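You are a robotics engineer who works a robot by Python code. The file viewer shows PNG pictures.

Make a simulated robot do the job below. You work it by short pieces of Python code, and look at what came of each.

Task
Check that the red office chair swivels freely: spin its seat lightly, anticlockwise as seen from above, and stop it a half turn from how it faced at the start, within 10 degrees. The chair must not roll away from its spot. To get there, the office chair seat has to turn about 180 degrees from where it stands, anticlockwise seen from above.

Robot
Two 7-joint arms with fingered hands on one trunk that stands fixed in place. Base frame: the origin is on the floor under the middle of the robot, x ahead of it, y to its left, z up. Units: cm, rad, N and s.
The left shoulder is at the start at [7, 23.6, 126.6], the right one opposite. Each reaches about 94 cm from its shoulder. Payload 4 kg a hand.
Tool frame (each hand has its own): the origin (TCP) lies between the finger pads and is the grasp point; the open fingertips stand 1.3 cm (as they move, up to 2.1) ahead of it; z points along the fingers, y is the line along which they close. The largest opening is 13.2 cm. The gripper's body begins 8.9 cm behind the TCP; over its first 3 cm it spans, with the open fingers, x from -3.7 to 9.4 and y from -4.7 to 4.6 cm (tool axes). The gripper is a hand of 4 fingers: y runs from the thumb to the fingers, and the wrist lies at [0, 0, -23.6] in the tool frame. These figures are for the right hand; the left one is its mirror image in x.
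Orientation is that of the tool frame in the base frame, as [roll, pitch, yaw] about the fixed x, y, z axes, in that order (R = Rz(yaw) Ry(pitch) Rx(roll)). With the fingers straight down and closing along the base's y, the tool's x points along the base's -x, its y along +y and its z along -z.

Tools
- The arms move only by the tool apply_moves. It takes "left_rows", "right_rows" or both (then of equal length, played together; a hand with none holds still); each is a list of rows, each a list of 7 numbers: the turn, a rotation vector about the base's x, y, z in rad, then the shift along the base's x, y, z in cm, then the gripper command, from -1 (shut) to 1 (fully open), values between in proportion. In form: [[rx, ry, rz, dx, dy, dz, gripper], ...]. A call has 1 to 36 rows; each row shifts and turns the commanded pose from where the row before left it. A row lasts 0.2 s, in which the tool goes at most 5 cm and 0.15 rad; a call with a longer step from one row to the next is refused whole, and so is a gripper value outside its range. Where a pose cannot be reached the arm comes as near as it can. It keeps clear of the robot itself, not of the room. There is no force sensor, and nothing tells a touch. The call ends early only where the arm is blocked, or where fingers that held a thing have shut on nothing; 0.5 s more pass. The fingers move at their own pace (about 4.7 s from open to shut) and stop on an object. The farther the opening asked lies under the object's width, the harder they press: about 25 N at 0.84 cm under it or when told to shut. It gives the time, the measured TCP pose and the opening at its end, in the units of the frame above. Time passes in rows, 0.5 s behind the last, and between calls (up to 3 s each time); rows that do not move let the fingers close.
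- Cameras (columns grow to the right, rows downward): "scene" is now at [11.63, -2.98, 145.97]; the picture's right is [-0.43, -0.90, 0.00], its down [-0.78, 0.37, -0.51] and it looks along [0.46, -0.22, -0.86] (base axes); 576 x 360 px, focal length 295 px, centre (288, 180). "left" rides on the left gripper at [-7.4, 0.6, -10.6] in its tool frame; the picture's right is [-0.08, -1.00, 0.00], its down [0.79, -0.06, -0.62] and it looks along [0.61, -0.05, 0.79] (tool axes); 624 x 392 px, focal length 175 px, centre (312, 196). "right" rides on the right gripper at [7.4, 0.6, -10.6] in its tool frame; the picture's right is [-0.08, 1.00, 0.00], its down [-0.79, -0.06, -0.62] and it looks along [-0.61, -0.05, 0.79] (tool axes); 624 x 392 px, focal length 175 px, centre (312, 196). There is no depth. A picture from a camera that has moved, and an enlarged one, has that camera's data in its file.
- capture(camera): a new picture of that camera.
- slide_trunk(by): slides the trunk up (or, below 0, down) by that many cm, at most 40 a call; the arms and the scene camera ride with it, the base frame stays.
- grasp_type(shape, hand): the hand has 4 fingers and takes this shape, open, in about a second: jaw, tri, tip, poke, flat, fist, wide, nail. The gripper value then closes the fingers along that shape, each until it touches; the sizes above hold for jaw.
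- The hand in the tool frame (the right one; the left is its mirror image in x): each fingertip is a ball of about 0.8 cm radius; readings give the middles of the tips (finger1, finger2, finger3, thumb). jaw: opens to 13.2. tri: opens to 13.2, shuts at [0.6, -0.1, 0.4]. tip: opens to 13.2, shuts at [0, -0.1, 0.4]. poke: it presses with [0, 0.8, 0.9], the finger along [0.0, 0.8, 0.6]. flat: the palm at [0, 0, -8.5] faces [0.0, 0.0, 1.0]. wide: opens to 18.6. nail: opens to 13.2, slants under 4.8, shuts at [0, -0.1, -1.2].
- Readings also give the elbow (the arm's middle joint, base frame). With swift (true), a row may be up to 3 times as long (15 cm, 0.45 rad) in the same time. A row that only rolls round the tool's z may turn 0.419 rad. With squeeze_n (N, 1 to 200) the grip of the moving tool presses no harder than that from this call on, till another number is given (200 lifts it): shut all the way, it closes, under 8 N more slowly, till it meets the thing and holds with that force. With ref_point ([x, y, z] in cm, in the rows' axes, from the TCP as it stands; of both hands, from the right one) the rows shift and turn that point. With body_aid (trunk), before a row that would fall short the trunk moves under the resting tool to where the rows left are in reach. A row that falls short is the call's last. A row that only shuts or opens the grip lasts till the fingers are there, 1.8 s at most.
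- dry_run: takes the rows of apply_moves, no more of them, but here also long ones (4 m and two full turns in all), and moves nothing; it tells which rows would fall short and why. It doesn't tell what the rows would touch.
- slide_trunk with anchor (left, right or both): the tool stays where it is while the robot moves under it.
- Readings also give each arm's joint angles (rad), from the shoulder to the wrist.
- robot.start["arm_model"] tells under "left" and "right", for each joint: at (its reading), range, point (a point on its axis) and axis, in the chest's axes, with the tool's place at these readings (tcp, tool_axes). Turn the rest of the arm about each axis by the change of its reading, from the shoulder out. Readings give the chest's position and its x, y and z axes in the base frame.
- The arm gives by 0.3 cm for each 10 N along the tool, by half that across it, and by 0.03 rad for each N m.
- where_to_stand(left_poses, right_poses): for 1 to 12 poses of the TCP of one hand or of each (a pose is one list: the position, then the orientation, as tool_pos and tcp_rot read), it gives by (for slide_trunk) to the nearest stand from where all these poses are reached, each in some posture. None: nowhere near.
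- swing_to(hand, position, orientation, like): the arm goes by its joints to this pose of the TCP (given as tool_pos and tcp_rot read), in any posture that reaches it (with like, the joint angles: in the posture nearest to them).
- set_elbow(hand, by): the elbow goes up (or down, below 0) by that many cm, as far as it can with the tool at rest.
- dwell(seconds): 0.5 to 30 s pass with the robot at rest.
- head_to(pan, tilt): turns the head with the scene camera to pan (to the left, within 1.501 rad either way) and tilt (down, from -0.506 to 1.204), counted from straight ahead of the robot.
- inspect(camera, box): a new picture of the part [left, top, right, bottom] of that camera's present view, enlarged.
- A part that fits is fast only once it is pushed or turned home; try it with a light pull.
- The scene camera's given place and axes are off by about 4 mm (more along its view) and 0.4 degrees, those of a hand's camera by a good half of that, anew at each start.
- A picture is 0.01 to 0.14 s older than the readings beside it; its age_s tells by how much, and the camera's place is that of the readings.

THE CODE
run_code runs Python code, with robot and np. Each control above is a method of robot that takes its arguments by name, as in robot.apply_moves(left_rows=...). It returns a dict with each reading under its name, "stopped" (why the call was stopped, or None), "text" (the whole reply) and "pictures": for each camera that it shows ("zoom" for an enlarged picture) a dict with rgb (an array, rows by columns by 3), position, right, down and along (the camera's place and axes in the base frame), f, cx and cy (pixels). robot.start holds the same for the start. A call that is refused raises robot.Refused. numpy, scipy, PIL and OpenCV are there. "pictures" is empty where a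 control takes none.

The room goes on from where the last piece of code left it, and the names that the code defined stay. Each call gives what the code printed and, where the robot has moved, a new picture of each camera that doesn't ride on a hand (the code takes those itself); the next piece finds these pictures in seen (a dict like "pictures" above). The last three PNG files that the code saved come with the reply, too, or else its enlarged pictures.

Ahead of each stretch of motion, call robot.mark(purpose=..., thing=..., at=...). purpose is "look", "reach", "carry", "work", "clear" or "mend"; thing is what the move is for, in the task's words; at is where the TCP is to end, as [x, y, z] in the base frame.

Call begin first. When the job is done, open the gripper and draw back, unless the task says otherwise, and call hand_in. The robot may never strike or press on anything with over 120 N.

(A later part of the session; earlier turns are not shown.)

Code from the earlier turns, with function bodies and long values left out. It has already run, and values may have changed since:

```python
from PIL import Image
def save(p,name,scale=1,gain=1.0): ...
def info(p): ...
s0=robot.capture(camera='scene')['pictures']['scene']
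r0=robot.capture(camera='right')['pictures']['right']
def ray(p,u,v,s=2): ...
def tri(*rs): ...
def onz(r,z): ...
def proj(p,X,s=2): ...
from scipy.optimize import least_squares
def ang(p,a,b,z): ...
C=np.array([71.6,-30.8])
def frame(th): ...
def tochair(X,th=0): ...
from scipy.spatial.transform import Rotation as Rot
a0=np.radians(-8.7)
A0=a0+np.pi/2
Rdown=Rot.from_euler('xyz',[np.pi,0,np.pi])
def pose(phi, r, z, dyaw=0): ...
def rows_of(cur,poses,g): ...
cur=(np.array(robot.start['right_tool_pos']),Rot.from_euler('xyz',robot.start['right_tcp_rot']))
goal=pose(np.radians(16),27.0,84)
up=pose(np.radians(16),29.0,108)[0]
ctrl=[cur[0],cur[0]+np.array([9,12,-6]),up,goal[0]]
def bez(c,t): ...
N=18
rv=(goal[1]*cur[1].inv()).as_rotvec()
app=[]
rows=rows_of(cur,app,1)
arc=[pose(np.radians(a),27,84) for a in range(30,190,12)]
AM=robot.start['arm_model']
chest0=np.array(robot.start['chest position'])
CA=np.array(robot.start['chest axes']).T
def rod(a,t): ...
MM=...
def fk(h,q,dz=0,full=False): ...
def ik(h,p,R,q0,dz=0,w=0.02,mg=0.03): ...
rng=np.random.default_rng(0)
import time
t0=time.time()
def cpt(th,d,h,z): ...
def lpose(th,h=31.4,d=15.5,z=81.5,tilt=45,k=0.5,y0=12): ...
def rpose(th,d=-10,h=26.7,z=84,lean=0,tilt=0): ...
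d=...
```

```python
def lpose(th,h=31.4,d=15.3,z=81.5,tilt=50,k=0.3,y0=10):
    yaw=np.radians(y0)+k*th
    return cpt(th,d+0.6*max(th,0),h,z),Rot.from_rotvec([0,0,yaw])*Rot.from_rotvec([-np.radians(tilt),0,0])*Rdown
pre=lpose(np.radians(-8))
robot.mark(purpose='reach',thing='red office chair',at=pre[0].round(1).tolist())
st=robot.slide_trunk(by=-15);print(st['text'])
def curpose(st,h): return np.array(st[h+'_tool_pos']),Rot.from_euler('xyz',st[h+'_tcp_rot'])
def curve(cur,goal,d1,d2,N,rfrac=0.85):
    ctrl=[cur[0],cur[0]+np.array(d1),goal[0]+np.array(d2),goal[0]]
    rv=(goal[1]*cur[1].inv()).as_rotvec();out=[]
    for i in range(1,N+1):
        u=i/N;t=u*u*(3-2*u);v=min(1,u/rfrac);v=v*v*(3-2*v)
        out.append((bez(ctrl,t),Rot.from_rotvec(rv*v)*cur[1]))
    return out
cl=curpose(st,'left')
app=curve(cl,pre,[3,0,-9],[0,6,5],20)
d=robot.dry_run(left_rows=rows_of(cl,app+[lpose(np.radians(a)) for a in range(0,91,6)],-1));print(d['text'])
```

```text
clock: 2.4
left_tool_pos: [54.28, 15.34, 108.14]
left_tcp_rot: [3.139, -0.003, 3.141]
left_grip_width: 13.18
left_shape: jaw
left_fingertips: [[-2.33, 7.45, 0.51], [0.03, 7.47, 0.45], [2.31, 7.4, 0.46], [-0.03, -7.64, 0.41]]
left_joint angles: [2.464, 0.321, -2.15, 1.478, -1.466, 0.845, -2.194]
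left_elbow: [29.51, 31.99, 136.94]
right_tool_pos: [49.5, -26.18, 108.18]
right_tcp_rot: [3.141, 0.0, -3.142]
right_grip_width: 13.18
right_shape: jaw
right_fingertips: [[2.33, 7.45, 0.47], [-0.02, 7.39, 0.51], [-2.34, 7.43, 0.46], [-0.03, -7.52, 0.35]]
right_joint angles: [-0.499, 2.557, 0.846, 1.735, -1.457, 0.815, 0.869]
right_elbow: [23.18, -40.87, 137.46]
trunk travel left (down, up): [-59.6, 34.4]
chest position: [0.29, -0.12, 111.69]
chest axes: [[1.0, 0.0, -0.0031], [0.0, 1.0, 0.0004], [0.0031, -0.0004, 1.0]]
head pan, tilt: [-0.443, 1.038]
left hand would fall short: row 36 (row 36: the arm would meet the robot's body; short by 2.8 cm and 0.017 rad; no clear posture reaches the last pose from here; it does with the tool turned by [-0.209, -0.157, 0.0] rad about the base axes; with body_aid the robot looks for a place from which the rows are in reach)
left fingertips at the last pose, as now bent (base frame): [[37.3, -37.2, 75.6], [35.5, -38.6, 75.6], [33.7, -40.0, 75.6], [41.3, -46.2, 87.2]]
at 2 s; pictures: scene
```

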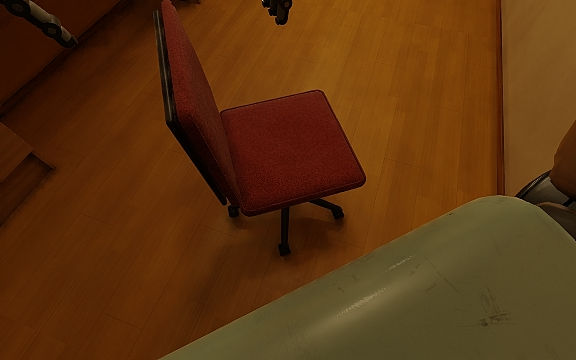

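```python
s1=robot.capture(camera='scene')['pictures']['scene']
r1=robot.capture(camera='right')['pictures']['right']
base1=robot.inspect(camera='scene',box=[210,175,360,269])['pictures']['zoom']
rows=rows_of(cl,app,-1)
print(np.array([tochair(p) for p,_ in app[8:]]))
robot.mark(purpose='reach',thing='red office chair',at=pre[0].round(1).tolist())
st=robot.apply_moves(left_rows=rows);print(st['text'])
print(pre[0],pre[1].as_euler('xyz'))
z=robot.inspect(camera='scene',box=[70,40,250,170])['pictures']['zoom'];save(z,'a.png',2,1.8)
l=robot.capture(camera='left')['pictures']['left'];save(l,'b.png',2,1.4)
save(base1,'c.png',2,2)
```

```text
[[17.96 41.23 95.55]
 [16.67 40.5  93.32]
 [15.42 39.66 91.16]
 [14.26 38.74 89.13]
 [13.25 37.78 87.29]
 [12.41 36.81 85.7 ]
 [11.77 35.87 84.36]
 [11.32 35.02 83.3 ]
 [11.04 34.29 82.49]
 [10.88 33.72 81.94]
 [10.8  33.35 81.61]
 [10.78 33.22 81.5 ]]
clock: 7.6
left_tool_pos: [66.05, 3.66, 81.59]
left_tcp_rot: [-2.272, 0.001, -3.006]
left_grip_width: 0.02
left_shape: jaw
left_fingertips: [[-2.26, 0.48, 0.58], [0.07, 0.41, 0.62], [2.33, 0.38, 0.55], [-0.01, -1.37, 0.45]]
left_joint angles: [1.578, 0.611, -1.885, 1.37, -0.487, 0.538, -1.99]
left_elbow: [37.17, 41.01, 111.04]
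right_tool_pos: [49.55, -26.17, 108.15]
right_tcp_rot: [3.141, -0.001, -3.142]
right_grip_width: 13.18
right_shape: jaw
right_fingertips: [[2.33, 7.45, 0.47], [-0.02, 7.39, 0.51], [-2.34, 7.43, 0.46], [-0.03, -7.52, 0.35]]
right_joint angles: [-0.499, 2.557, 0.845, 1.735, -1.457, 0.815, 0.869]
right_elbow: [23.18, -40.87, 137.46]
left joints allow a turn about the tool's z of: [1.396, -5.585]
trunk travel left (down, up): [-59.6, 34.4]
chest position: [0.35, -0.04, 111.56]
chest axes: [[1.0, 0.0, -0.0038], [0.0, 1.0, 0.0001], [0.0038, -0.0001, 1.0]]
head pan, tilt: [-0.443, 1.038]
[65.97  3.67 81.5 ] [-2.27  0.   -3.01]
at 8 s; pictures: scene, a.png, b.png, c.png
```

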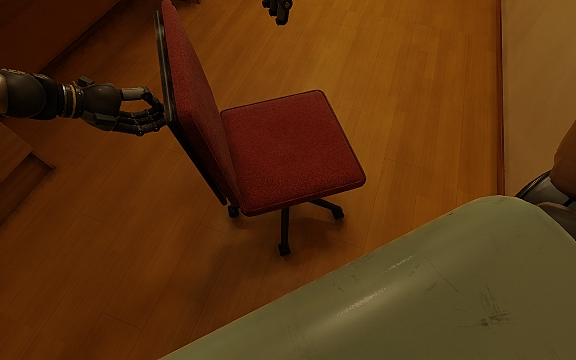

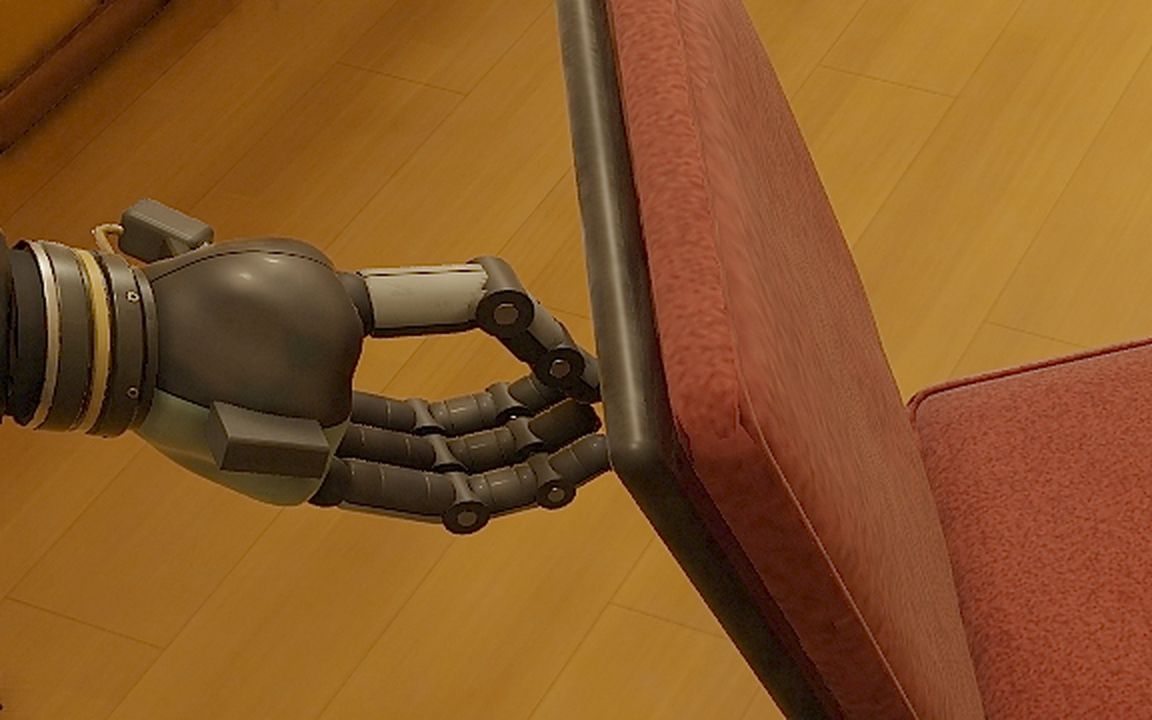

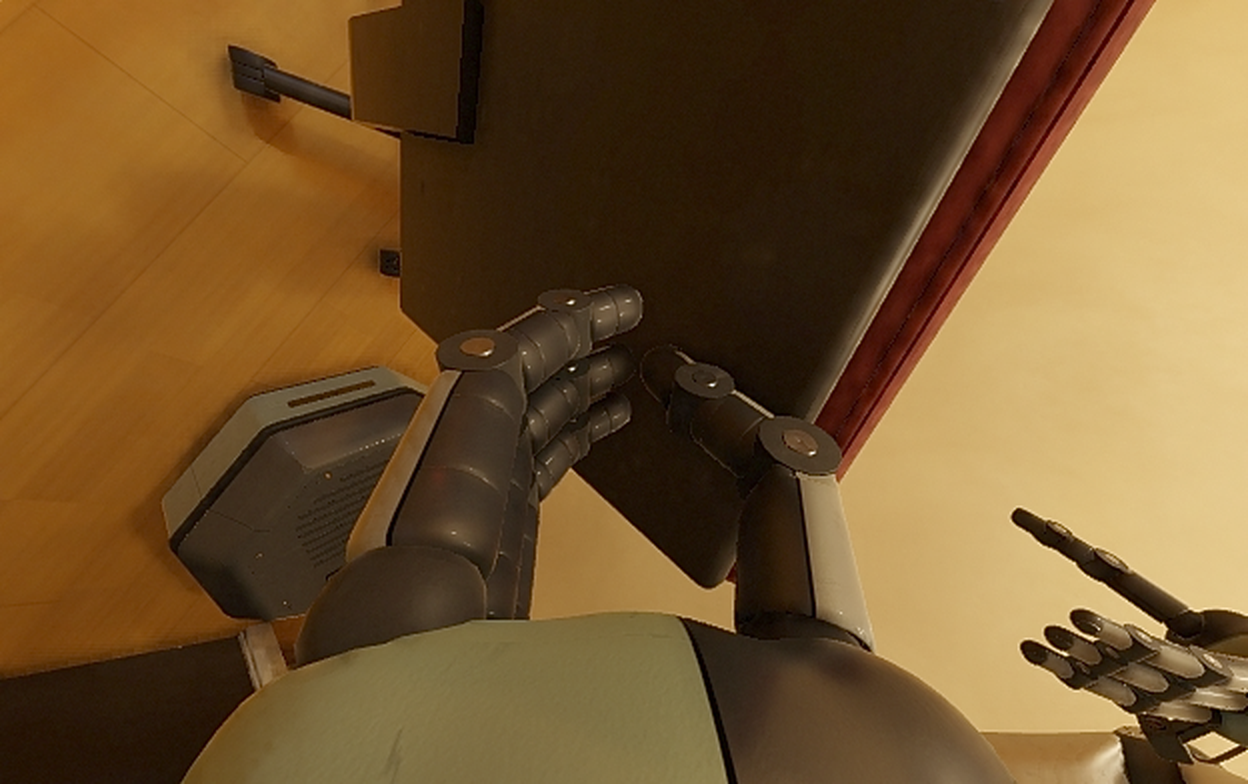

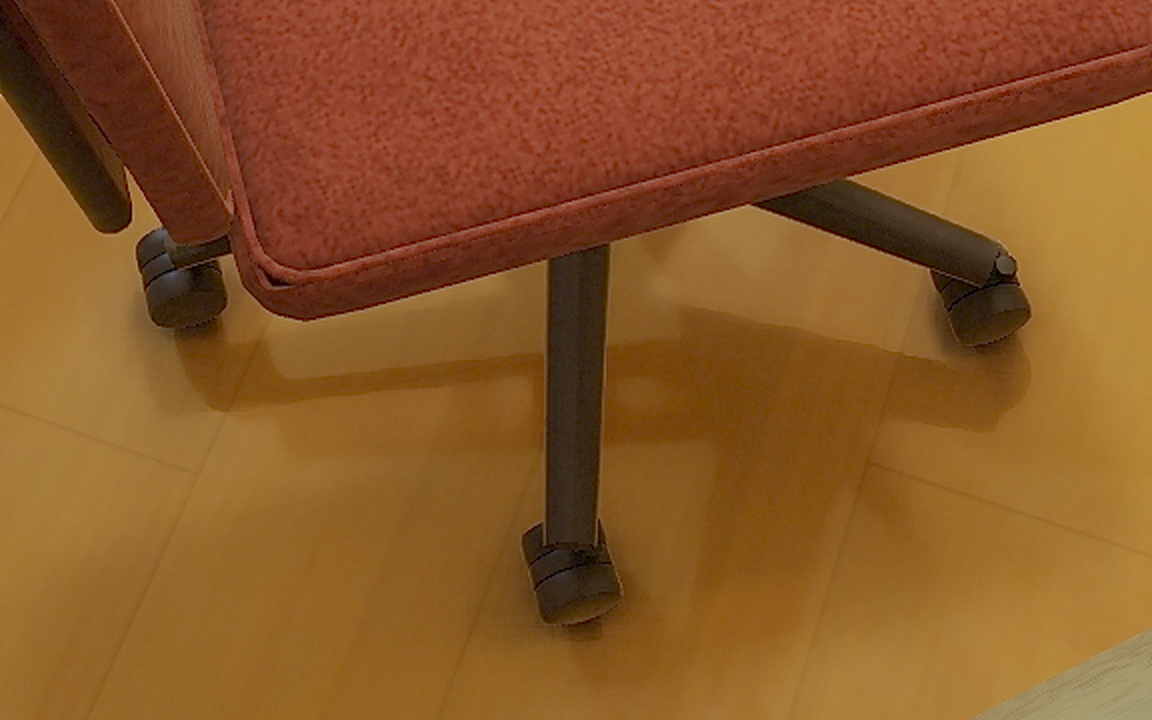

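```python
import cv2
def redmask(p):
    a=cv2.GaussianBlur(p['rgb'].astype(np.float32),(0,0),0.8)+1
    r,g,b=a[...,0],a[...,1],a[...,2]
    return ((g-b)/(r-b+1e-3)<0.2)&(r>1.9*g)&(r>35)
seatP=np.array([(d,h,z) for d in (-22.3,22.3) for h in (-22,20.6) for z in (40,44.3)])
backP=np.array([(d,h,z) for d in (-21,21) for h,z in ((20.8,46),(23.8,46),(24.3,88.8),(27.2,88.8))])
def world(P,th,c=None):
    l,hh=frame(th);c=C if c is None else c
    return np.c_[c+P[:,:1]*l+P[:,1:2]*hh,P[:,2]]
def sil(p,th):
    m=np.zeros(p['rgb'].shape[:2],np.uint8)
    for P in (seatP,backP):
        uv=proj(p,world(P,th),1)-0.5
        cv2.fillConvexPoly(m,cv2.convexHull((uv*8).astype(np.int32)),1,shift=3)
    return m>0
def est(p,lo=-10,hi=260):
    M=redmask(p)
    def sc(a):
        S=sil(p,np.radians(a));return np.count_nonzero(S&M)-0.3*np.count_nonzero(S)
    a=max(np.arange(lo,hi,6.),key=sc);return float(max(np.arange(a-5,a+5,.5),key=sc))
def overlay(p,a,name):
    im=np.ascontiguousarray(cv2.resize((255*(p['rgb']/255.)**(1/1.7)).astype(np.uint8),None,fx=2,fy=2,interpolation=cv2.INTER_CUBIC))
    for P in (seatP,backP):
        cv2.polylines(im,[cv2.convexHull(proj(p,world(P,np.radians(a)),2).astype(np.int32))],True,(0,255,255),1)
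    Image.fromarray(im).save(name)
t0=time.time();print(est(s0),est(s1),est(seen['scene']),est(r0),time.time()-t0)
overlay(s1,0,'a.png');Image.fromarray((redmask(s1)*255).astype(np.uint8)).save('b.png')
```

```text
0.5 0.0 0.5 0.0 0.06168341636657715
at 8 s; pictures: a.png, b.png
```

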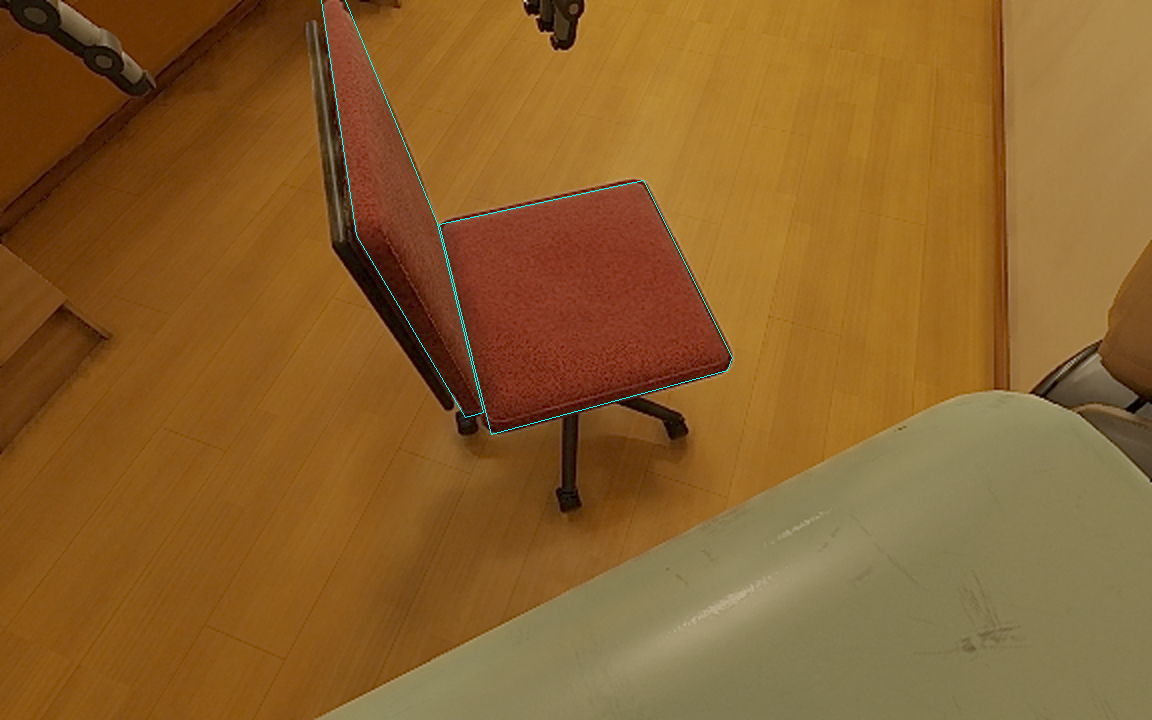

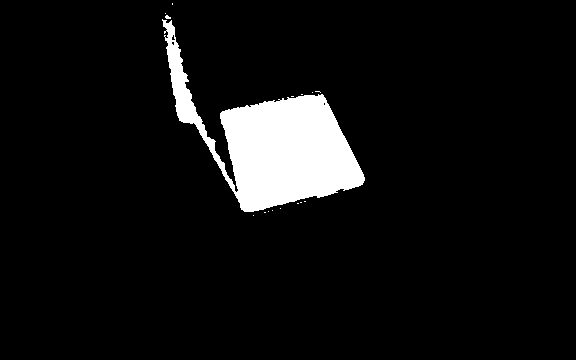

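```python
def redmask(p):
    a=cv2.GaussianBlur(p['rgb'].astype(np.float32),(0,0),0.8)+1
    r,g,b=a[...,0],a[...,1],a[...,2]
    return ((g-b)/(r-b+1e-3)<0.27)&(r>1.9*g)&(r>35)
angs=-8+np.cumsum([1.5,2,2.3,2.6,2.9,3.2,3.5,3.8,4,4.2])
push=[lpose(np.radians(a)) for a in angs];aL=angs[-1]
robot.mark(purpose='work',thing='red office chair seat',at=push[-1][0].round(1).tolist())
st=robot.apply_moves(left_rows=rows_of(pre,push,-1));lcmd=push[-1]
print(aL,st['clock'],st['stopped'],st['left_tool_pos'],lcmd[0])
log=[];out=False
for i in range(6):
    c=robot.capture(camera='scene');p=c['pictures']['scene'];a=est(p,0,150);log.append((c.get('clock'),p['age_s'],a,p))
    print(log[-1][:3])
    if not out and i>0 and a>aL+18 and a-log[-2][2]>3:
        v=lcmd[0][:2]-C;v=np.r_[v/np.linalg.norm(v),0]
        ps=[(lcmd[0]+v*s,lcmd[1]) for s in (2,4.5,6)]
        robot.mark(purpose='clear',thing='red office chair seat',at=ps[-1][0].round(1).tolist())
        st=robot.apply_moves(left_rows=rows_of(lcmd,ps,-1));lcmd=ps[-1];out=True;print('drew back')
    if i>0 and abs(a-log[-2][2])<0.6: break
overlay(p,a,'a.png')
b=robot.inspect(camera='scene',box=[210,175,360,269])['pictures']['zoom'];save(b,'b.png',2,2)
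```

```text
22.0 10.1 None [49.36, -3.92, 81.58] [49.26 -3.81 81.5 ]
(None, 0.05, 25.0)
(None, 0.05, 25.0)
at 10 s; pictures: scene, a.png, b.png
```

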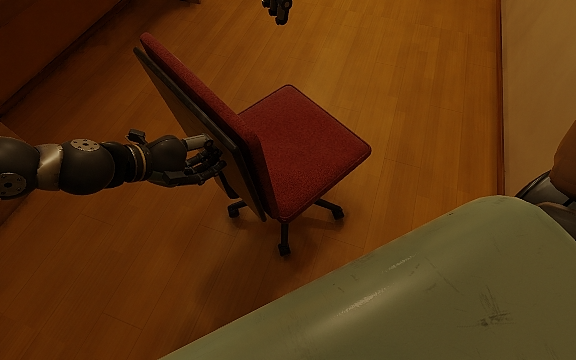

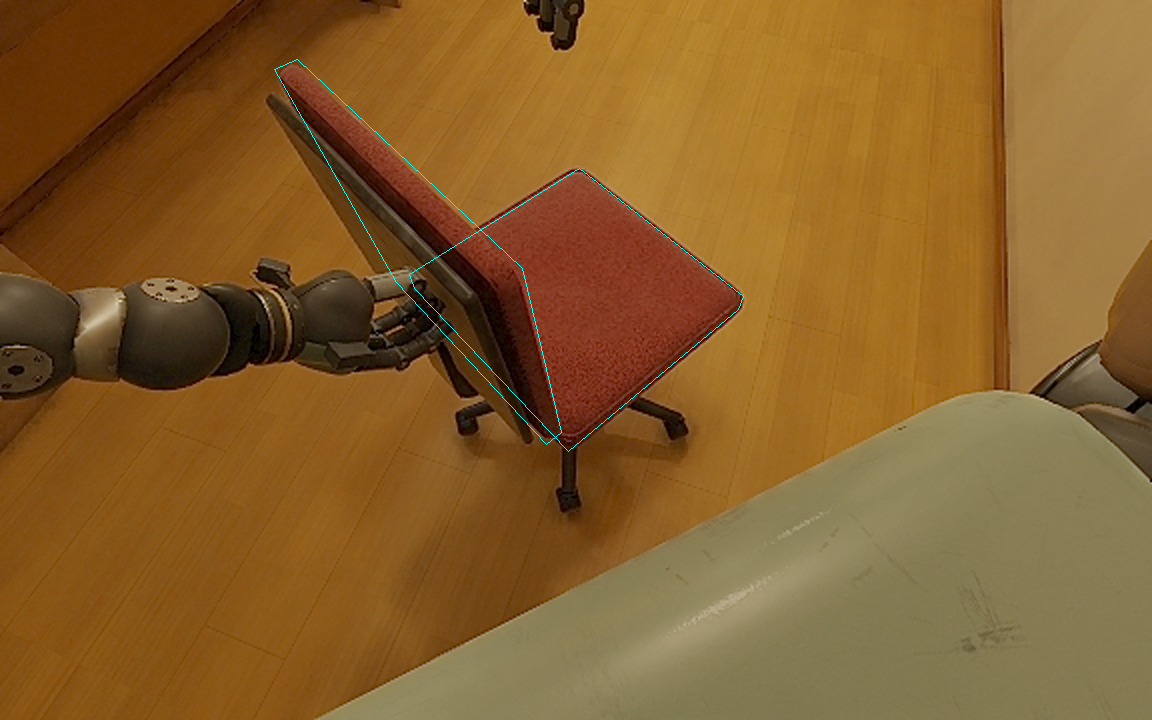

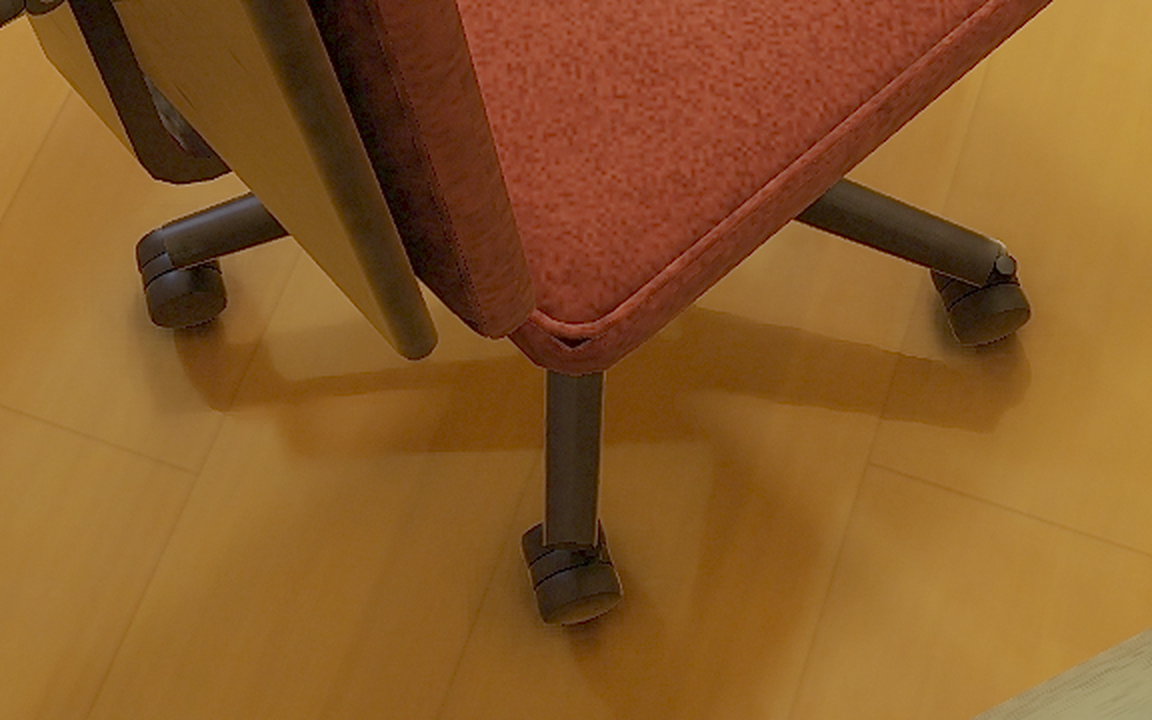

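```python
print(est(seen['scene']))
c=robot.capture(camera='scene');p=c['pictures']['scene'];print(c['text'],est(p))
r=robot.capture(camera='right')['pictures']['right'];print(est(r))
overlay(p,est(p),'a.png');overlay(r,est(r),'b.png')
z=robot.inspect(camera='scene',box=[150,100,290,200])['pictures']['zoom'];save(z,'c.png',2,2)
```

```text
25.0
taken 25.0
24.5
at 10 s; pictures: a.png, b.png, c.png
```

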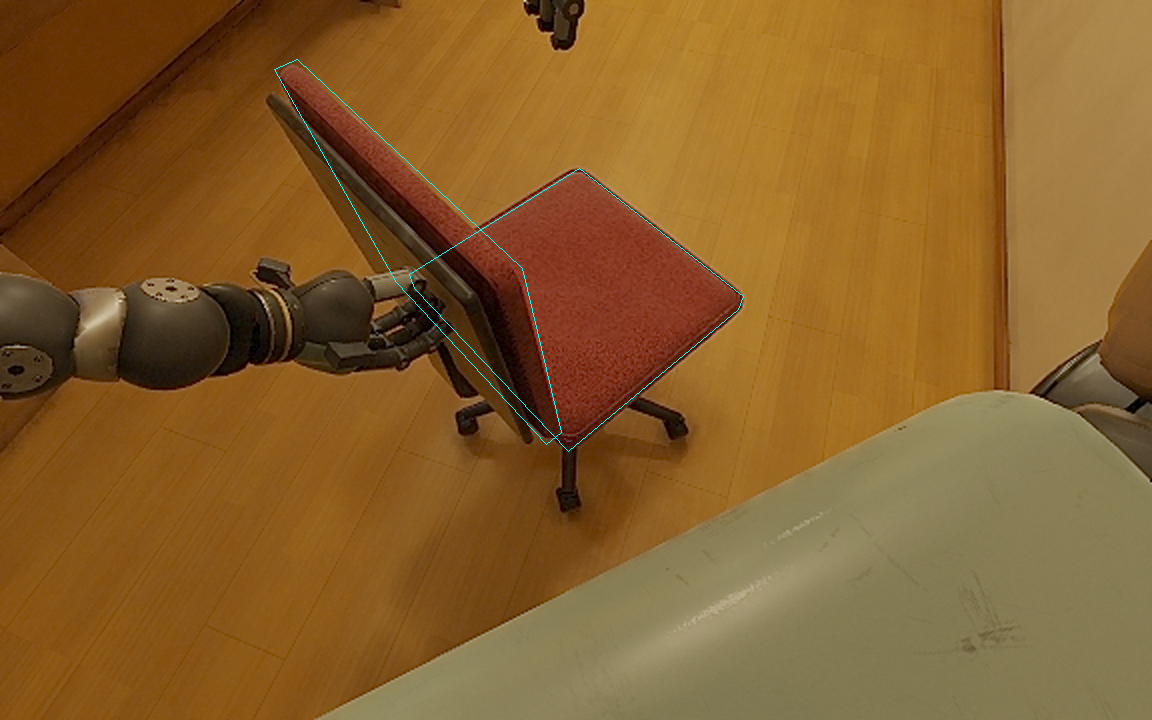

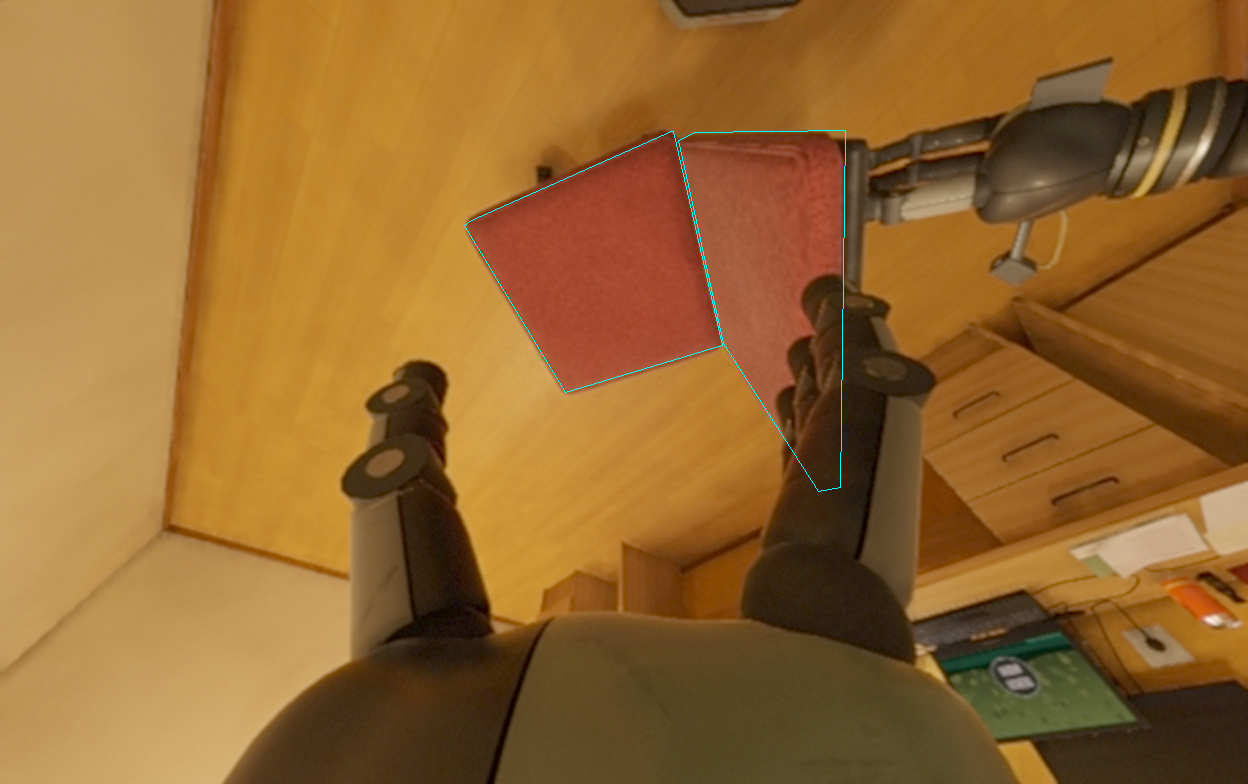

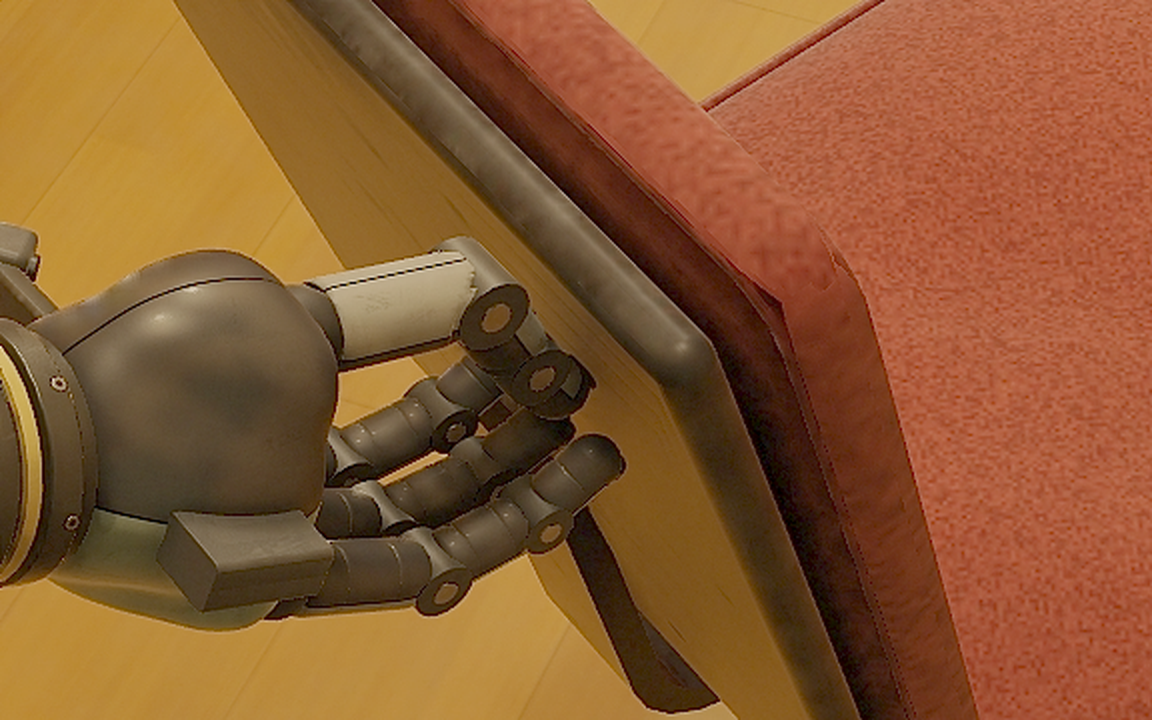

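```python
st=robot.dwell(seconds=0.5);print(st['clock'])
p=robot.capture(camera='scene')['pictures']['scene'];print(est(p),est(robot.capture(camera='right')['pictures']['right']))
# hand points (left tool frame) with radii
HP=[([x,0.45,0.6],0.8) for x in (-2.3,0,2.3)]+[([0,-1.37,0.45],0.8),([0,-2.3,-1.4],1.0),([0,-3.8,-4],1.1)]+[([x,3.5,-4],1.1) for x in (-2.3,2.3)]+[([x,y,z],0) for x in (-9.4,-6) for y in (-1.7,2.9) for z in (-8.9,-12.8)]+[([x,y,-9],0) for x in (-4,4) for y in (-4.6,4.6)]
def lp(thd,dr,dz,yawd):
    th=np.radians(thd);p=cpt(th,15.5,31.4,81.5+dz);v=p[:2]-C;p[:2]+=dr*v/np.linalg.norm(v)
    return p,Rot.from_rotvec([0,0,np.radians(yawd)])*Rot.from_rotvec([-np.radians(50),0,0])*Rdown
plan=[(24,0,0,17.6),(28.5,0.05,0,20),(35.5,0.15,0,24),(45,0.3,0,29),(57,0.5,0,35),(71,0.8,0,41),(79,3,1.5,43),(80,6,4.5,42)]
spin=[lp(*x) for x in plan]
for x,(p,R) in zip(plan,spin):
    W=[p+R.apply(q) for q,_ in HP];cc=np.array([tochair(w,np.radians(x[0])) for w in W]);rad=np.array([r for _,r in HP])
    rr=np.hypot(cc[:,0],cc[:,1])-rad
    print(x,p,'tips h',(cc[:4,1]-.8),'d',cc[:4,0],'cam h',cc[8:16,1].min().round(1),'r tips',rr[:8].min().round(1),'r cam',rr[8:16].min().round(1),'z cam',cc[8:16,2].min().round(1))
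d=robot.dry_run(left_rows=rows_of(lcmd,spin,-1));print(d['text'])
```

```text
10.7
25.0 24.5
(24, 0, 0, 17.6) [48.36 -4.6  81.5 ] tips h [30.52 30.43 30.34 29.38] d [13.2  15.49 17.79 15.45] cam h 37.4 r tips 33.1 r cam 38.0 z cam 85.0
(28.5, 0.05, 0, 20) [46.34 -6.47 81.5 ] tips h [30.48 30.47 30.47 29.42] d [13.22 15.52 17.82 15.52] cam h 37.2 r tips 33.2 r cam 37.7 z cam 85.0
(35.5, 0.15, 0, 24) [43.49 -9.67 81.5 ] tips h [30.45 30.56 30.68 29.51] d [13.28 15.57 17.87 15.63] cam h 36.8 r tips 33.2 r cam 37.3 z cam 85.0
(45, 0.3, 0, 29) [ 40.25 -14.53  81.5 ] tips h [30.41 30.7  30.99 29.65] d [13.37 15.65 17.94 15.79] cam h 36.2 r tips 33.2 r cam 36.6 z cam 85.0
(57, 0.5, 0, 35) [ 37.36 -21.35  81.5 ] tips h [30.35 30.88 31.41 29.86] d [13.52 15.76 18.   16.  ] cam h 35.3 r tips 33.2 r cam 35.6 z cam 85.0
(71, 0.8, 0, 41) [ 35.79 -29.91  81.5 ] tips h [30.32 31.16 31.99 30.18] d [13.77 15.92 18.06 16.3 ] cam h 34.0 r tips 33.2 r cam 34.4 z cam 85.0
(79, 3, 1.5, 43) [ 33.83 -35.15  83.  ] tips h [32.08 33.14 34.19 32.2 ] d [14.86 16.91 18.95 17.39] cam h 34.9 r tips 35.3 r cam 35.4 z cam 86.5
(80, 6, 4.5, 42) [ 30.94 -36.21  86.  ] tips h [34.71 35.83 36.96 34.91] d [16.23 18.24 20.24 18.76] cam h 37.2 r tips 38.2 r cam 37.9 z cam 89.5
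left hand would fall short: row 7, 8 (row 7: the arm would meet the robot's body; short by 1.6 cm and 0.017 rad; the last pose is in reach with the trunk moved by 15.0 cm; with body_aid the robot looks for a place from which the rows are in reach)
left fingertips at the last pose, as now bent (base frame): [[32.8, -34.8, 85.6], [31.0, -36.3, 85.2], [29.4, -37.9, 85.7], [31.5, -36.8, 86.5]]
at 11 s; pictures: scene
```

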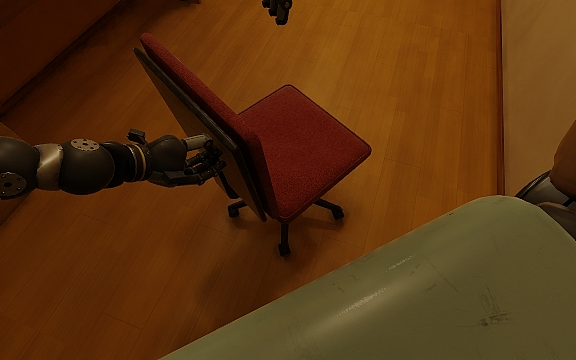

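```python
def lp2(thd,dr,dz,yawd,roll):
    p,R=lp(thd,dr,dz,yawd);return p,R*Rot.from_rotvec([0,0,np.radians(roll)])
plan=[(24,0,0,17.3,1),(28.5,0.05,0,19,3),(35.5,0.15,0,21.5,7),(45,0.4,0,25,12),(57,0.9,0,29,18),(70.5,1.5,0,33,25),(76,3,2,34,28)]
spin=[lp2(*x) for x in plan]
for x,(p,R) in zip(plan,spin):
    W=[p+R.apply(q) for q,_ in HP];cc=np.array([tochair(w,np.radians(x[0])) for w in W]);rad=np.array([r for _,r in HP])
    rr=np.hypot(cc[:,0],cc[:,1])-rad
    print(x,p,'tips h',(cc[:4,1]-.8),'d',cc[:4,0],'cam h',cc[8:16,1].min().round(1),'r tips',rr[[0,3]].round(1),'r cam',rr[8:16].min().round(1),'z cam',cc[8:16,2].min().round(1))
srows=rows_of(lcmd,spin,-1);print(np.array(srows))
d=robot.dry_run(left_rows=srows);print(d['text'])
```

```text
(24, 0, 0, 17.3, 1) [48.36 -4.6  81.5 ] tips h [30.48 30.43 30.38 29.37] d [13.19 15.49 17.79 15.48] cam h 37.3 r tips [33.2 33.1] r cam 37.9 z cam 85.1
(28.5, 0.05, 0, 19, 3) [46.34 -6.47 81.5 ] tips h [30.36 30.47 30.58 29.42] d [13.21 15.5  17.8  15.61] cam h 36.7 r tips [33.  33.2] r cam 37.2 z cam 85.2
(35.5, 0.15, 0, 21.5, 7) [43.49 -9.67 81.5 ] tips h [30.17 30.56 30.95 29.54] d [13.27 15.53 17.78 15.85] cam h 35.7 r tips [32.9 33.4] r cam 36.2 z cam 85.6
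(45, 0.4, 0, 25, 12) [ 40.16 -14.49  81.5 ] tips h [30.02 30.77 31.51 29.83] d [13.47 15.62 17.77 16.19] cam h 34.4 r tips [32.8 33.8] r cam 35.0 z cam 86.0
(57, 0.9, 0, 29, 18) [ 36.98 -21.25  81.5 ] tips h [30.03 31.19 32.34 30.43] d [13.91 15.83 17.74 16.69] cam h 33.1 r tips [33.  34.6] r cam 33.8 z cam 86.5
(70.5, 1.5, 0, 33, 25) [ 35.1  -29.57  81.5 ] tips h [30.13 31.68 33.23 31.22] d [14.57 16.09 17.62 17.22] cam h 31.9 r tips [33.4 35.6] r cam 32.8 z cam 87.1
(76, 3, 2, 34, 28) [ 33.66 -33.17  83.5 ] tips h [31.31 33.   34.7  32.71] d [15.45 16.76 18.08 17.98] cam h 32.5 r tips [34.8 37.2] r cam 33.7 z cam 89.4
[[ 0.   -0.01  0.   -0.9  -0.79  0.   -1.  ]
 [ 0.01 -0.03  0.01 -2.02 -1.87  0.   -1.  ]
 [ 0.02 -0.05 -0.   -2.86 -3.2   0.   -1.  ]
 [ 0.03 -0.06  0.   -3.32 -4.81  0.   -1.  ]
 [ 0.04 -0.07  0.   -3.19 -6.76  0.   -1.  ]
 [ 0.05 -0.08 -0.01 -1.87 -8.33  0.   -1.  ]
 [ 0.02 -0.03 -0.02 -1.45 -3.6   2.   -1.  ]]
every row is in reach
left fingertips at the last pose, as now bent (base frame): [[36.0, -32.7, 83.9], [34.0, -33.1, 82.7], [31.8, -33.9, 82.4], [33.8, -34.0, 84.0]]
at 11 s; pictures: scene
```

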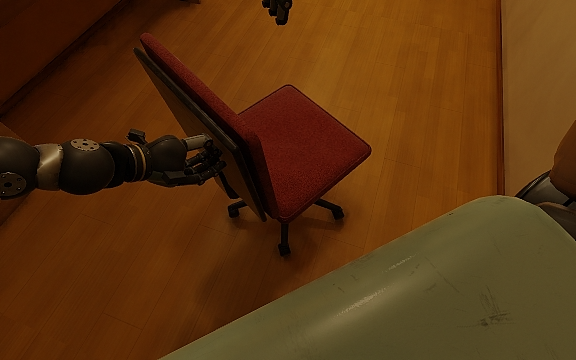

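```python
plan=[(24,0,0,17.6,1),(28.5,0.05,0,20,3),(35.5,0.15,0,23.5,6),(45,0.4,0,28,10),(57,0.9,0,33,15),(70.5,1.4,0.5,38,20),(76,2.6,3,39,22)]
spin=[lp2(*x) for x in plan];srows=rows_of(lcmd,spin,-1)
d=robot.dry_run(left_rows=srows);print(d['text'])
if 'every row is in reach' in d['text']:
    robot.mark(purpose='work',thing='red office chair seat',at=spin[-1][0].round(1).tolist())
    st=robot.apply_moves(left_rows=srows,swift=True);lcmd=spin[-1];print(st['text'])
    print({k:est(v) for k,v in st['pictures'].items()})
    p=robot.capture(camera='scene')['pictures']['scene'];r=robot.capture(camera='right')['pictures']['right']
    print(est(p),est(r));overlay(p,est(r),'a.png');overlay(r,est(r),'b.png')
    b=robot.inspect(camera='scene',box=[210,175,360,269])['pictures']['zoom'];save(b,'c.png',2,2)
```

```text
every row is in reach
left fingertips at the last pose, as now bent (base frame): [[36.3, -32.4, 84.7], [34.3, -33.1, 83.7], [32.3, -34.2, 83.5], [34.3, -33.9, 85.0]]
clock: 12.8
left_tool_pos: [34.07, -33.06, 84.59]
left_tcp_rot: [-2.305, 0.293, -2.715]
left_grip_width: 0.02
left_shape: jaw
left_fingertips: [[-2.32, 0.18, 0.33], [-0.02, 0.7, 0.55], [2.32, 0.14, 0.48], [-0.04, -0.8, 0.27]]
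left_joint angles: [1.311, -0.353, -1.569, 1.782, -1.25, -1.025, -0.991]
left_elbow: [37.27, 8.71, 103.48]
right_tool_pos: [49.55, -26.06, 108.14]
right_tcp_rot: [3.141, -0.001, -3.142]
right_grip_width: 13.18
right_shape: jaw
right_fingertips: [[2.33, 7.45, 0.47], [-0.02, 7.39, 0.51], [-2.34, 7.43, 0.46], [-0.03, -7.52, 0.35]]
right_joint angles: [-0.503, 2.56, 0.846, 1.733, -1.457, 0.817, 0.871]
right_elbow: [23.32, -40.72, 137.2]
left joints allow a turn about the tool's z of: [2.094, -1.047]
trunk travel left (down, up): [-59.6, 34.4]
chest position: [0.4, -0.24, 111.59]
chest axes: [[1.0, 0.0001, -0.0033], [-0.0001, 1.0, 0.0014], [0.0033, -0.0014, 1.0]]
head pan, tilt: [-0.443, 1.038]
{}
80.5 80.0
at 13 s; pictures: scene, a.png, b.png, c.png
```

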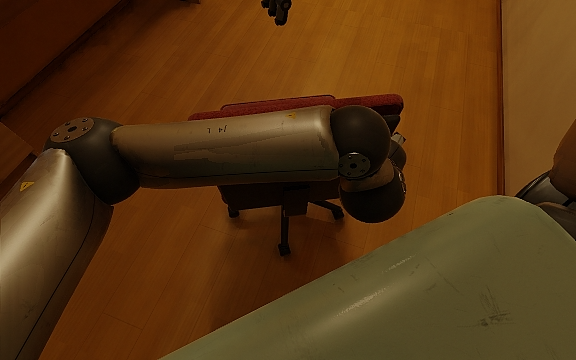

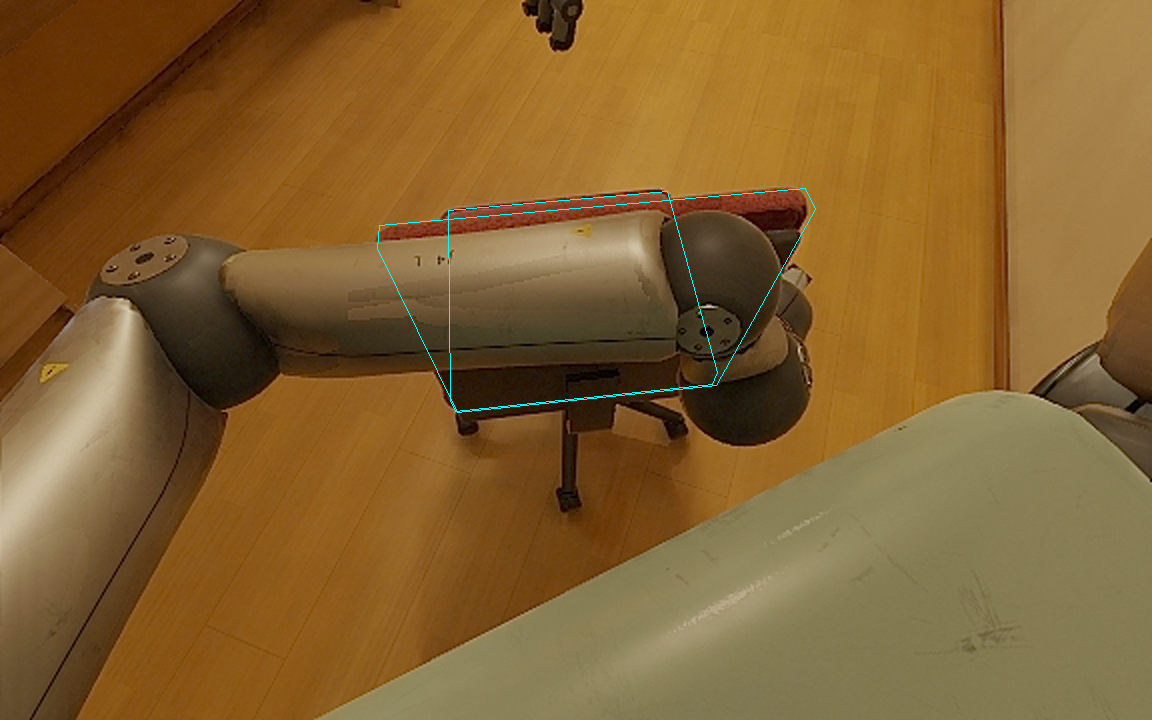

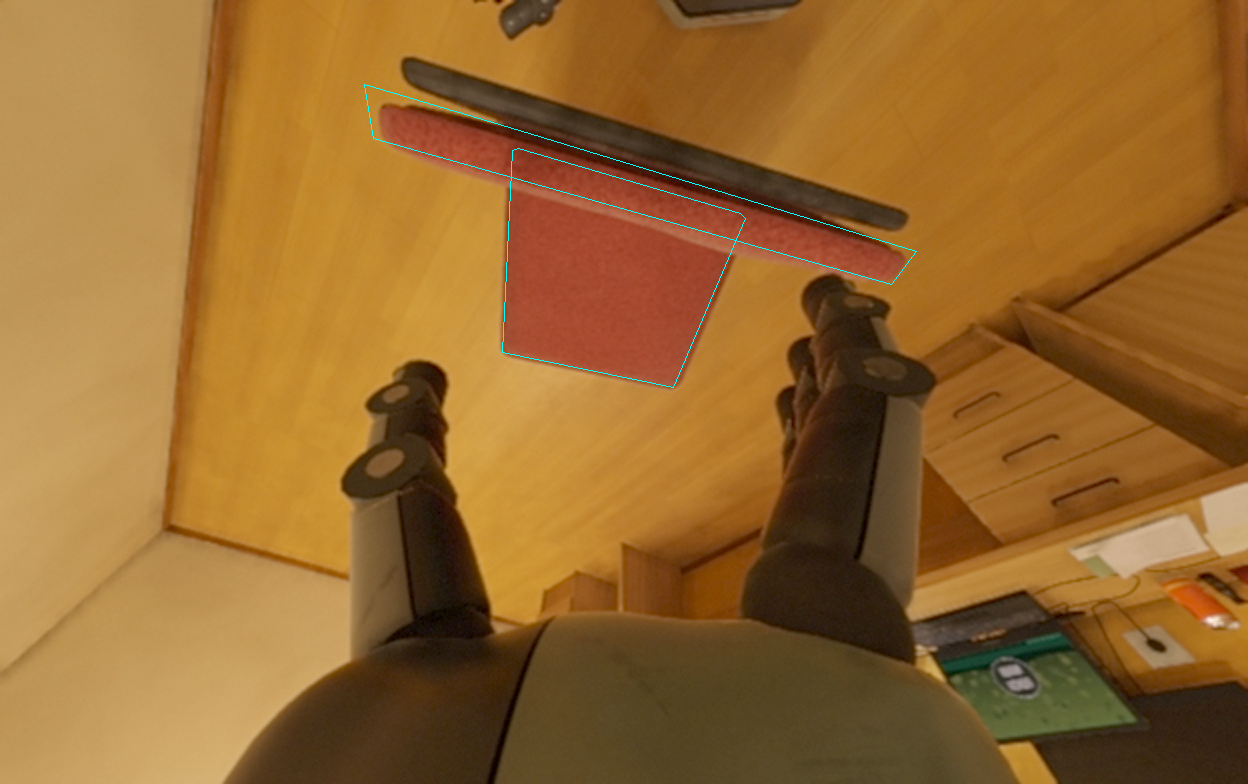

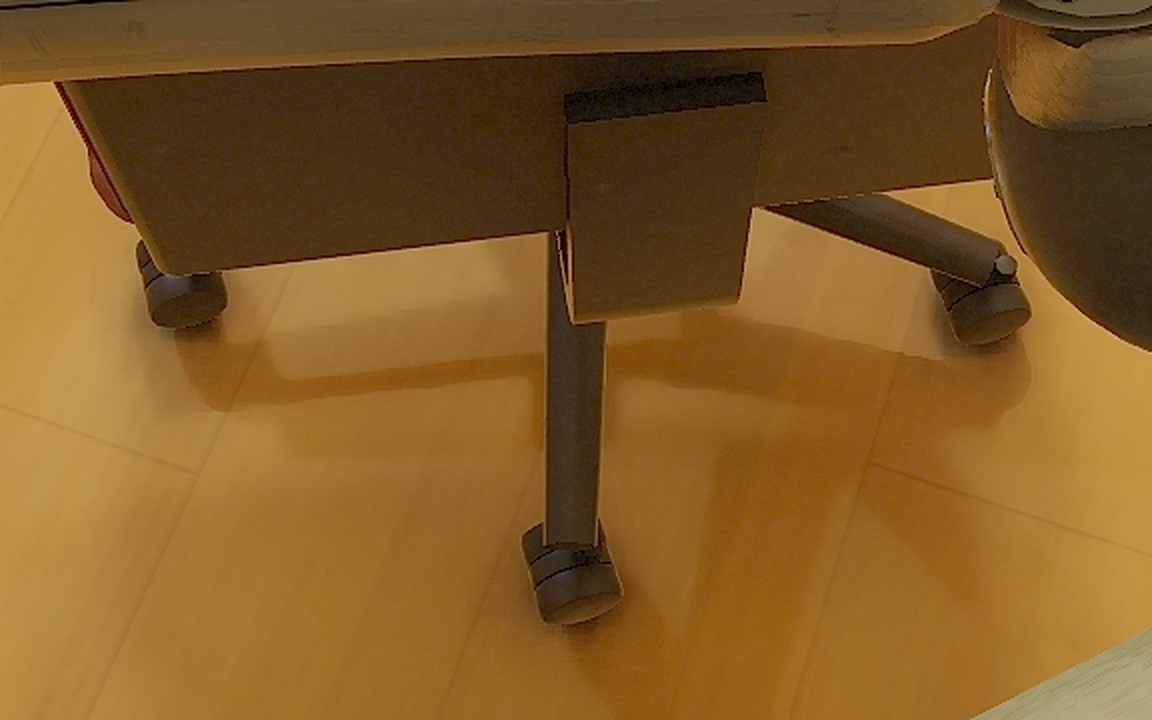

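```python
r=robot.capture(camera='right')['pictures']['right'];p=robot.capture(camera='scene')['pictures']['scene']
print(est(r),est(p))
print('shell dir',ang(r,(415,58),(900,210),86.5)+8.7,'seat front',ang(r,(505,355),(672,388),44)+8.7)
th1=np.radians(80.3)
print([tochair(onz(ray(r,*uv),z),th1) for uv,z in (((415,58),86.5),((900,210),86.5),((402,70),86.5),((908,218),86.5),((700,239),78),((700,239),70))])
cr=curpose(st,'right')
def rp(thd,d,lean,tilt,z=84): return rpose(np.radians(thd),d=d,lean=lean,tilt=tilt,z=z)
print(rp(0,0,0,10)[1].as_matrix())
for d_,lean,t0_,t1_ in [(-4,0,0,0),(-5.5,0,0,0),(-7,0,0,0),(-5.5,-8,0,0),(-7,-8,0,0),(-5,-5,-5,5),(-5,-5,5,-5)]:
    ps=[rp(80.3,d_,lean,t0_,94),rp(80.3,d_,lean,t0_)]+[rp(a,d_,lean,t0_+(t1_-t0_)*(a-80)/100) for a in (90,100,110,120,130,140,150,160,170,175,180,184)]
    print(d_,lean,t0_,t1_,robot.dry_run(right_rows=rows_of(cr,ps,1))['text'].split('\n')[0][:170])
```

```text
80.0 80.5
shell dir 80.29327673923618 seat front 80.57391358470159
[array([18.62, 29.36, 86.5 ]), array([-19.36,  29.35,  86.5 ]), array([19.54, 28.52, 86.5 ]), array([-20.45,  29.  ,  86.5 ]), array([-6.33, 21.53, 78.  ]), array([-8.42, 19.94, 70.  ])]
[[-0.97  0.15 -0.17]
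 [ 0.15  0.99  0.03]
 [ 0.17  0.   -0.98]]
-4 0 0 0 right hand would fall short: row 14 (row 14: joint 1, 2 at its end (1 is at the shoulder); short by 2.0 cm and 0.07 rad; another posture of the arm reaches the last pose;
-5.5 0 0 0 right hand would fall short: row 14 (row 14: joint 1, 2 at its end (1 is at the shoulder); short by 0.6 cm and 0.017 rad; another posture of the arm reaches the last pose
-7 0 0 0 every row is in reach
-5.5 -8 0 0 every row is in reach
-7 -8 0 0 every row is in reach
-5 -5 -5 5 every row is in reach
-5 -5 5 -5 right hand would fall short: row 2, 13, 14 (row 2: joint 1, 2 at its end (1 is at the shoulder); short by 1.1 cm and 0.0 rad; another posture of the arm reaches the last
at 13 s; pictures: scene
```

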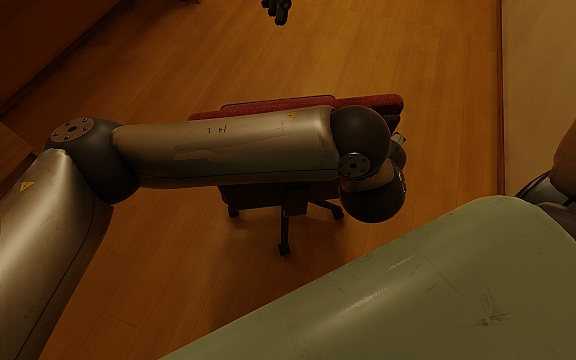

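```python
C=np.array([71.85,-30.45])
seatP[:,1]-=0.35;backP[:,1]-=0.4
def rg(thd,z=84): return rpose(np.radians(thd),d=-6,h=26.2+(z-84)*np.tan(np.radians(5)),z=z,lean=-5)
g0=rg(80.3)
N=18
rap=[cr]*2+curve(cr,g0,[-1,4,-5],rg(80.3,99)[0]-g0[0],N-2,0.82)
lgoal=(np.array([46,14,99.]),Rot.from_rotvec([0,0,np.radians(25)])*Rot.from_rotvec([-np.radians(42),0,0])*Rdown)
lap=curve(lcmd,lgoal,[-1,12,5],[-7,-14,-2],N,1.0)
rrows=rows_of(cr,rap,0.8);lrows=rows_of(lcmd,lap,-1)
print(np.linalg.norm(np.array(rrows)[:,:3],axis=1).max(),np.linalg.norm(np.array(lrows)[:,3:6],axis=1).max())
for (a,A),(b,B) in zip(rap,lap):
    cc=np.array([tochair(b+B.apply(q),th1) for q,_ in HP])
    print(tochair(a,th1),round(np.degrees((A*g0[1].inv()).magnitude())),'| L',b,'min h',cc[:,1].min().round(1),'min z',cc[:,2].min().round(1))
print(robot.dry_run(left_rows=lrows,right_rows=rrows)['text'])
print(robot.dry_run(right_rows=rows_of(cr,rap+[rg(a) for a in range(88,186,8)],0.8))['text'])
```

```text
0.14293996060643452 4.6221459166387975
[  2.87  22.55 108.14] 72 | L [ 34.03 -32.82  84.63] min h 33.3 min z 83.3
[  2.87  22.55 108.14] 72 | L [ 33.98 -31.88  85.02] min h 33.6 min z 83.7
[  2.76  22.62 107.97] 71 | L [ 33.95 -30.33  85.65] min h 34.1 min z 84.3
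[  2.41  22.83 107.5 ] 67 | L [ 34.  -28.2  86.5] min h 34.8 min z 85.2
[  1.87  23.17 106.77] 62 | L [ 34.19 -25.49  87.54] min h 35.4 min z 86.3
[  1.13  23.6  105.81] 56 | L [ 34.58 -22.25  88.75] min h 36.0 min z 87.5
[  0.23  24.11 104.65] 48 | L [ 35.18 -18.57  90.08] min h 36.4 min z 88.9
[ -0.77  24.66 103.28] 40 | L [ 36.   -14.54  91.48] min h 36.7 min z 90.4
[ -1.83  25.2  101.68] 32 | L [ 37.03 -10.32  92.88] min h 36.8 min z 91.8
[-2.87 25.69 99.82] 24 | L [38.22 -6.06 94.21] min h 36.9 min z 93.2
[-3.81 26.09 97.7 ] 17 | L [39.52 -1.92 95.42] min h 36.8 min z 94.5
[-4.61 26.37 95.35] 10 | L [40.87  1.95 96.47] min h 36.5 min z 95.6
[-5.22 26.51 92.83] 5 | L [42.19  5.43 97.33] min h 36.2 min z 96.5
[-5.63 26.53 90.28] 1 | L [43.41  8.39 98.  ] min h 35.9 min z 97.2
[-5.87 26.46 87.88] 0 | L [44.46 10.78 98.47] min h 35.5 min z 97.7
[-5.97 26.35 85.87] 0 | L [45.28 12.54 98.78] min h 35.2 min z 98.0
[-6.   26.24 84.5 ] 0 | L [45.81 13.62 98.95] min h 35.0 min z 98.2
[-6.  26.2 84. ] 0 | L [46. 14. 99.] min h 35.0 min z 98.3
left hand would fall short: row 11, 12 (row 11: joint 4, 5 at its end (1 is at the shoulder); short by 4.6 cm and 0.017 rad; another posture of the arm reaches the last pose; with body_aid the robot looks for a place from which the rows are in reach)
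left fingertips at the last pose, as now bent (base frame): [[48.2, 14.8, 98.7], [46.0, 14.1, 98.2], [44.0, 12.8, 98.6], [46.3, 13.3, 99.5]]
right fingertips at the last pose, as now bent (base frame): [[41.1, -16.4, 82.9], [41.8, -14.2, 82.9], [42.5, -12.0, 82.9], [55.9, -18.9, 84.3]]
every row is in reach
right fingertips at the last pose, as now bent (base frame): [[65.3, -63.6, 82.9], [63.0, -63.4, 82.9], [60.7, -63.2, 82.9], [64.2, -48.6, 84.3]]
at 13 s; pictures: scene
```

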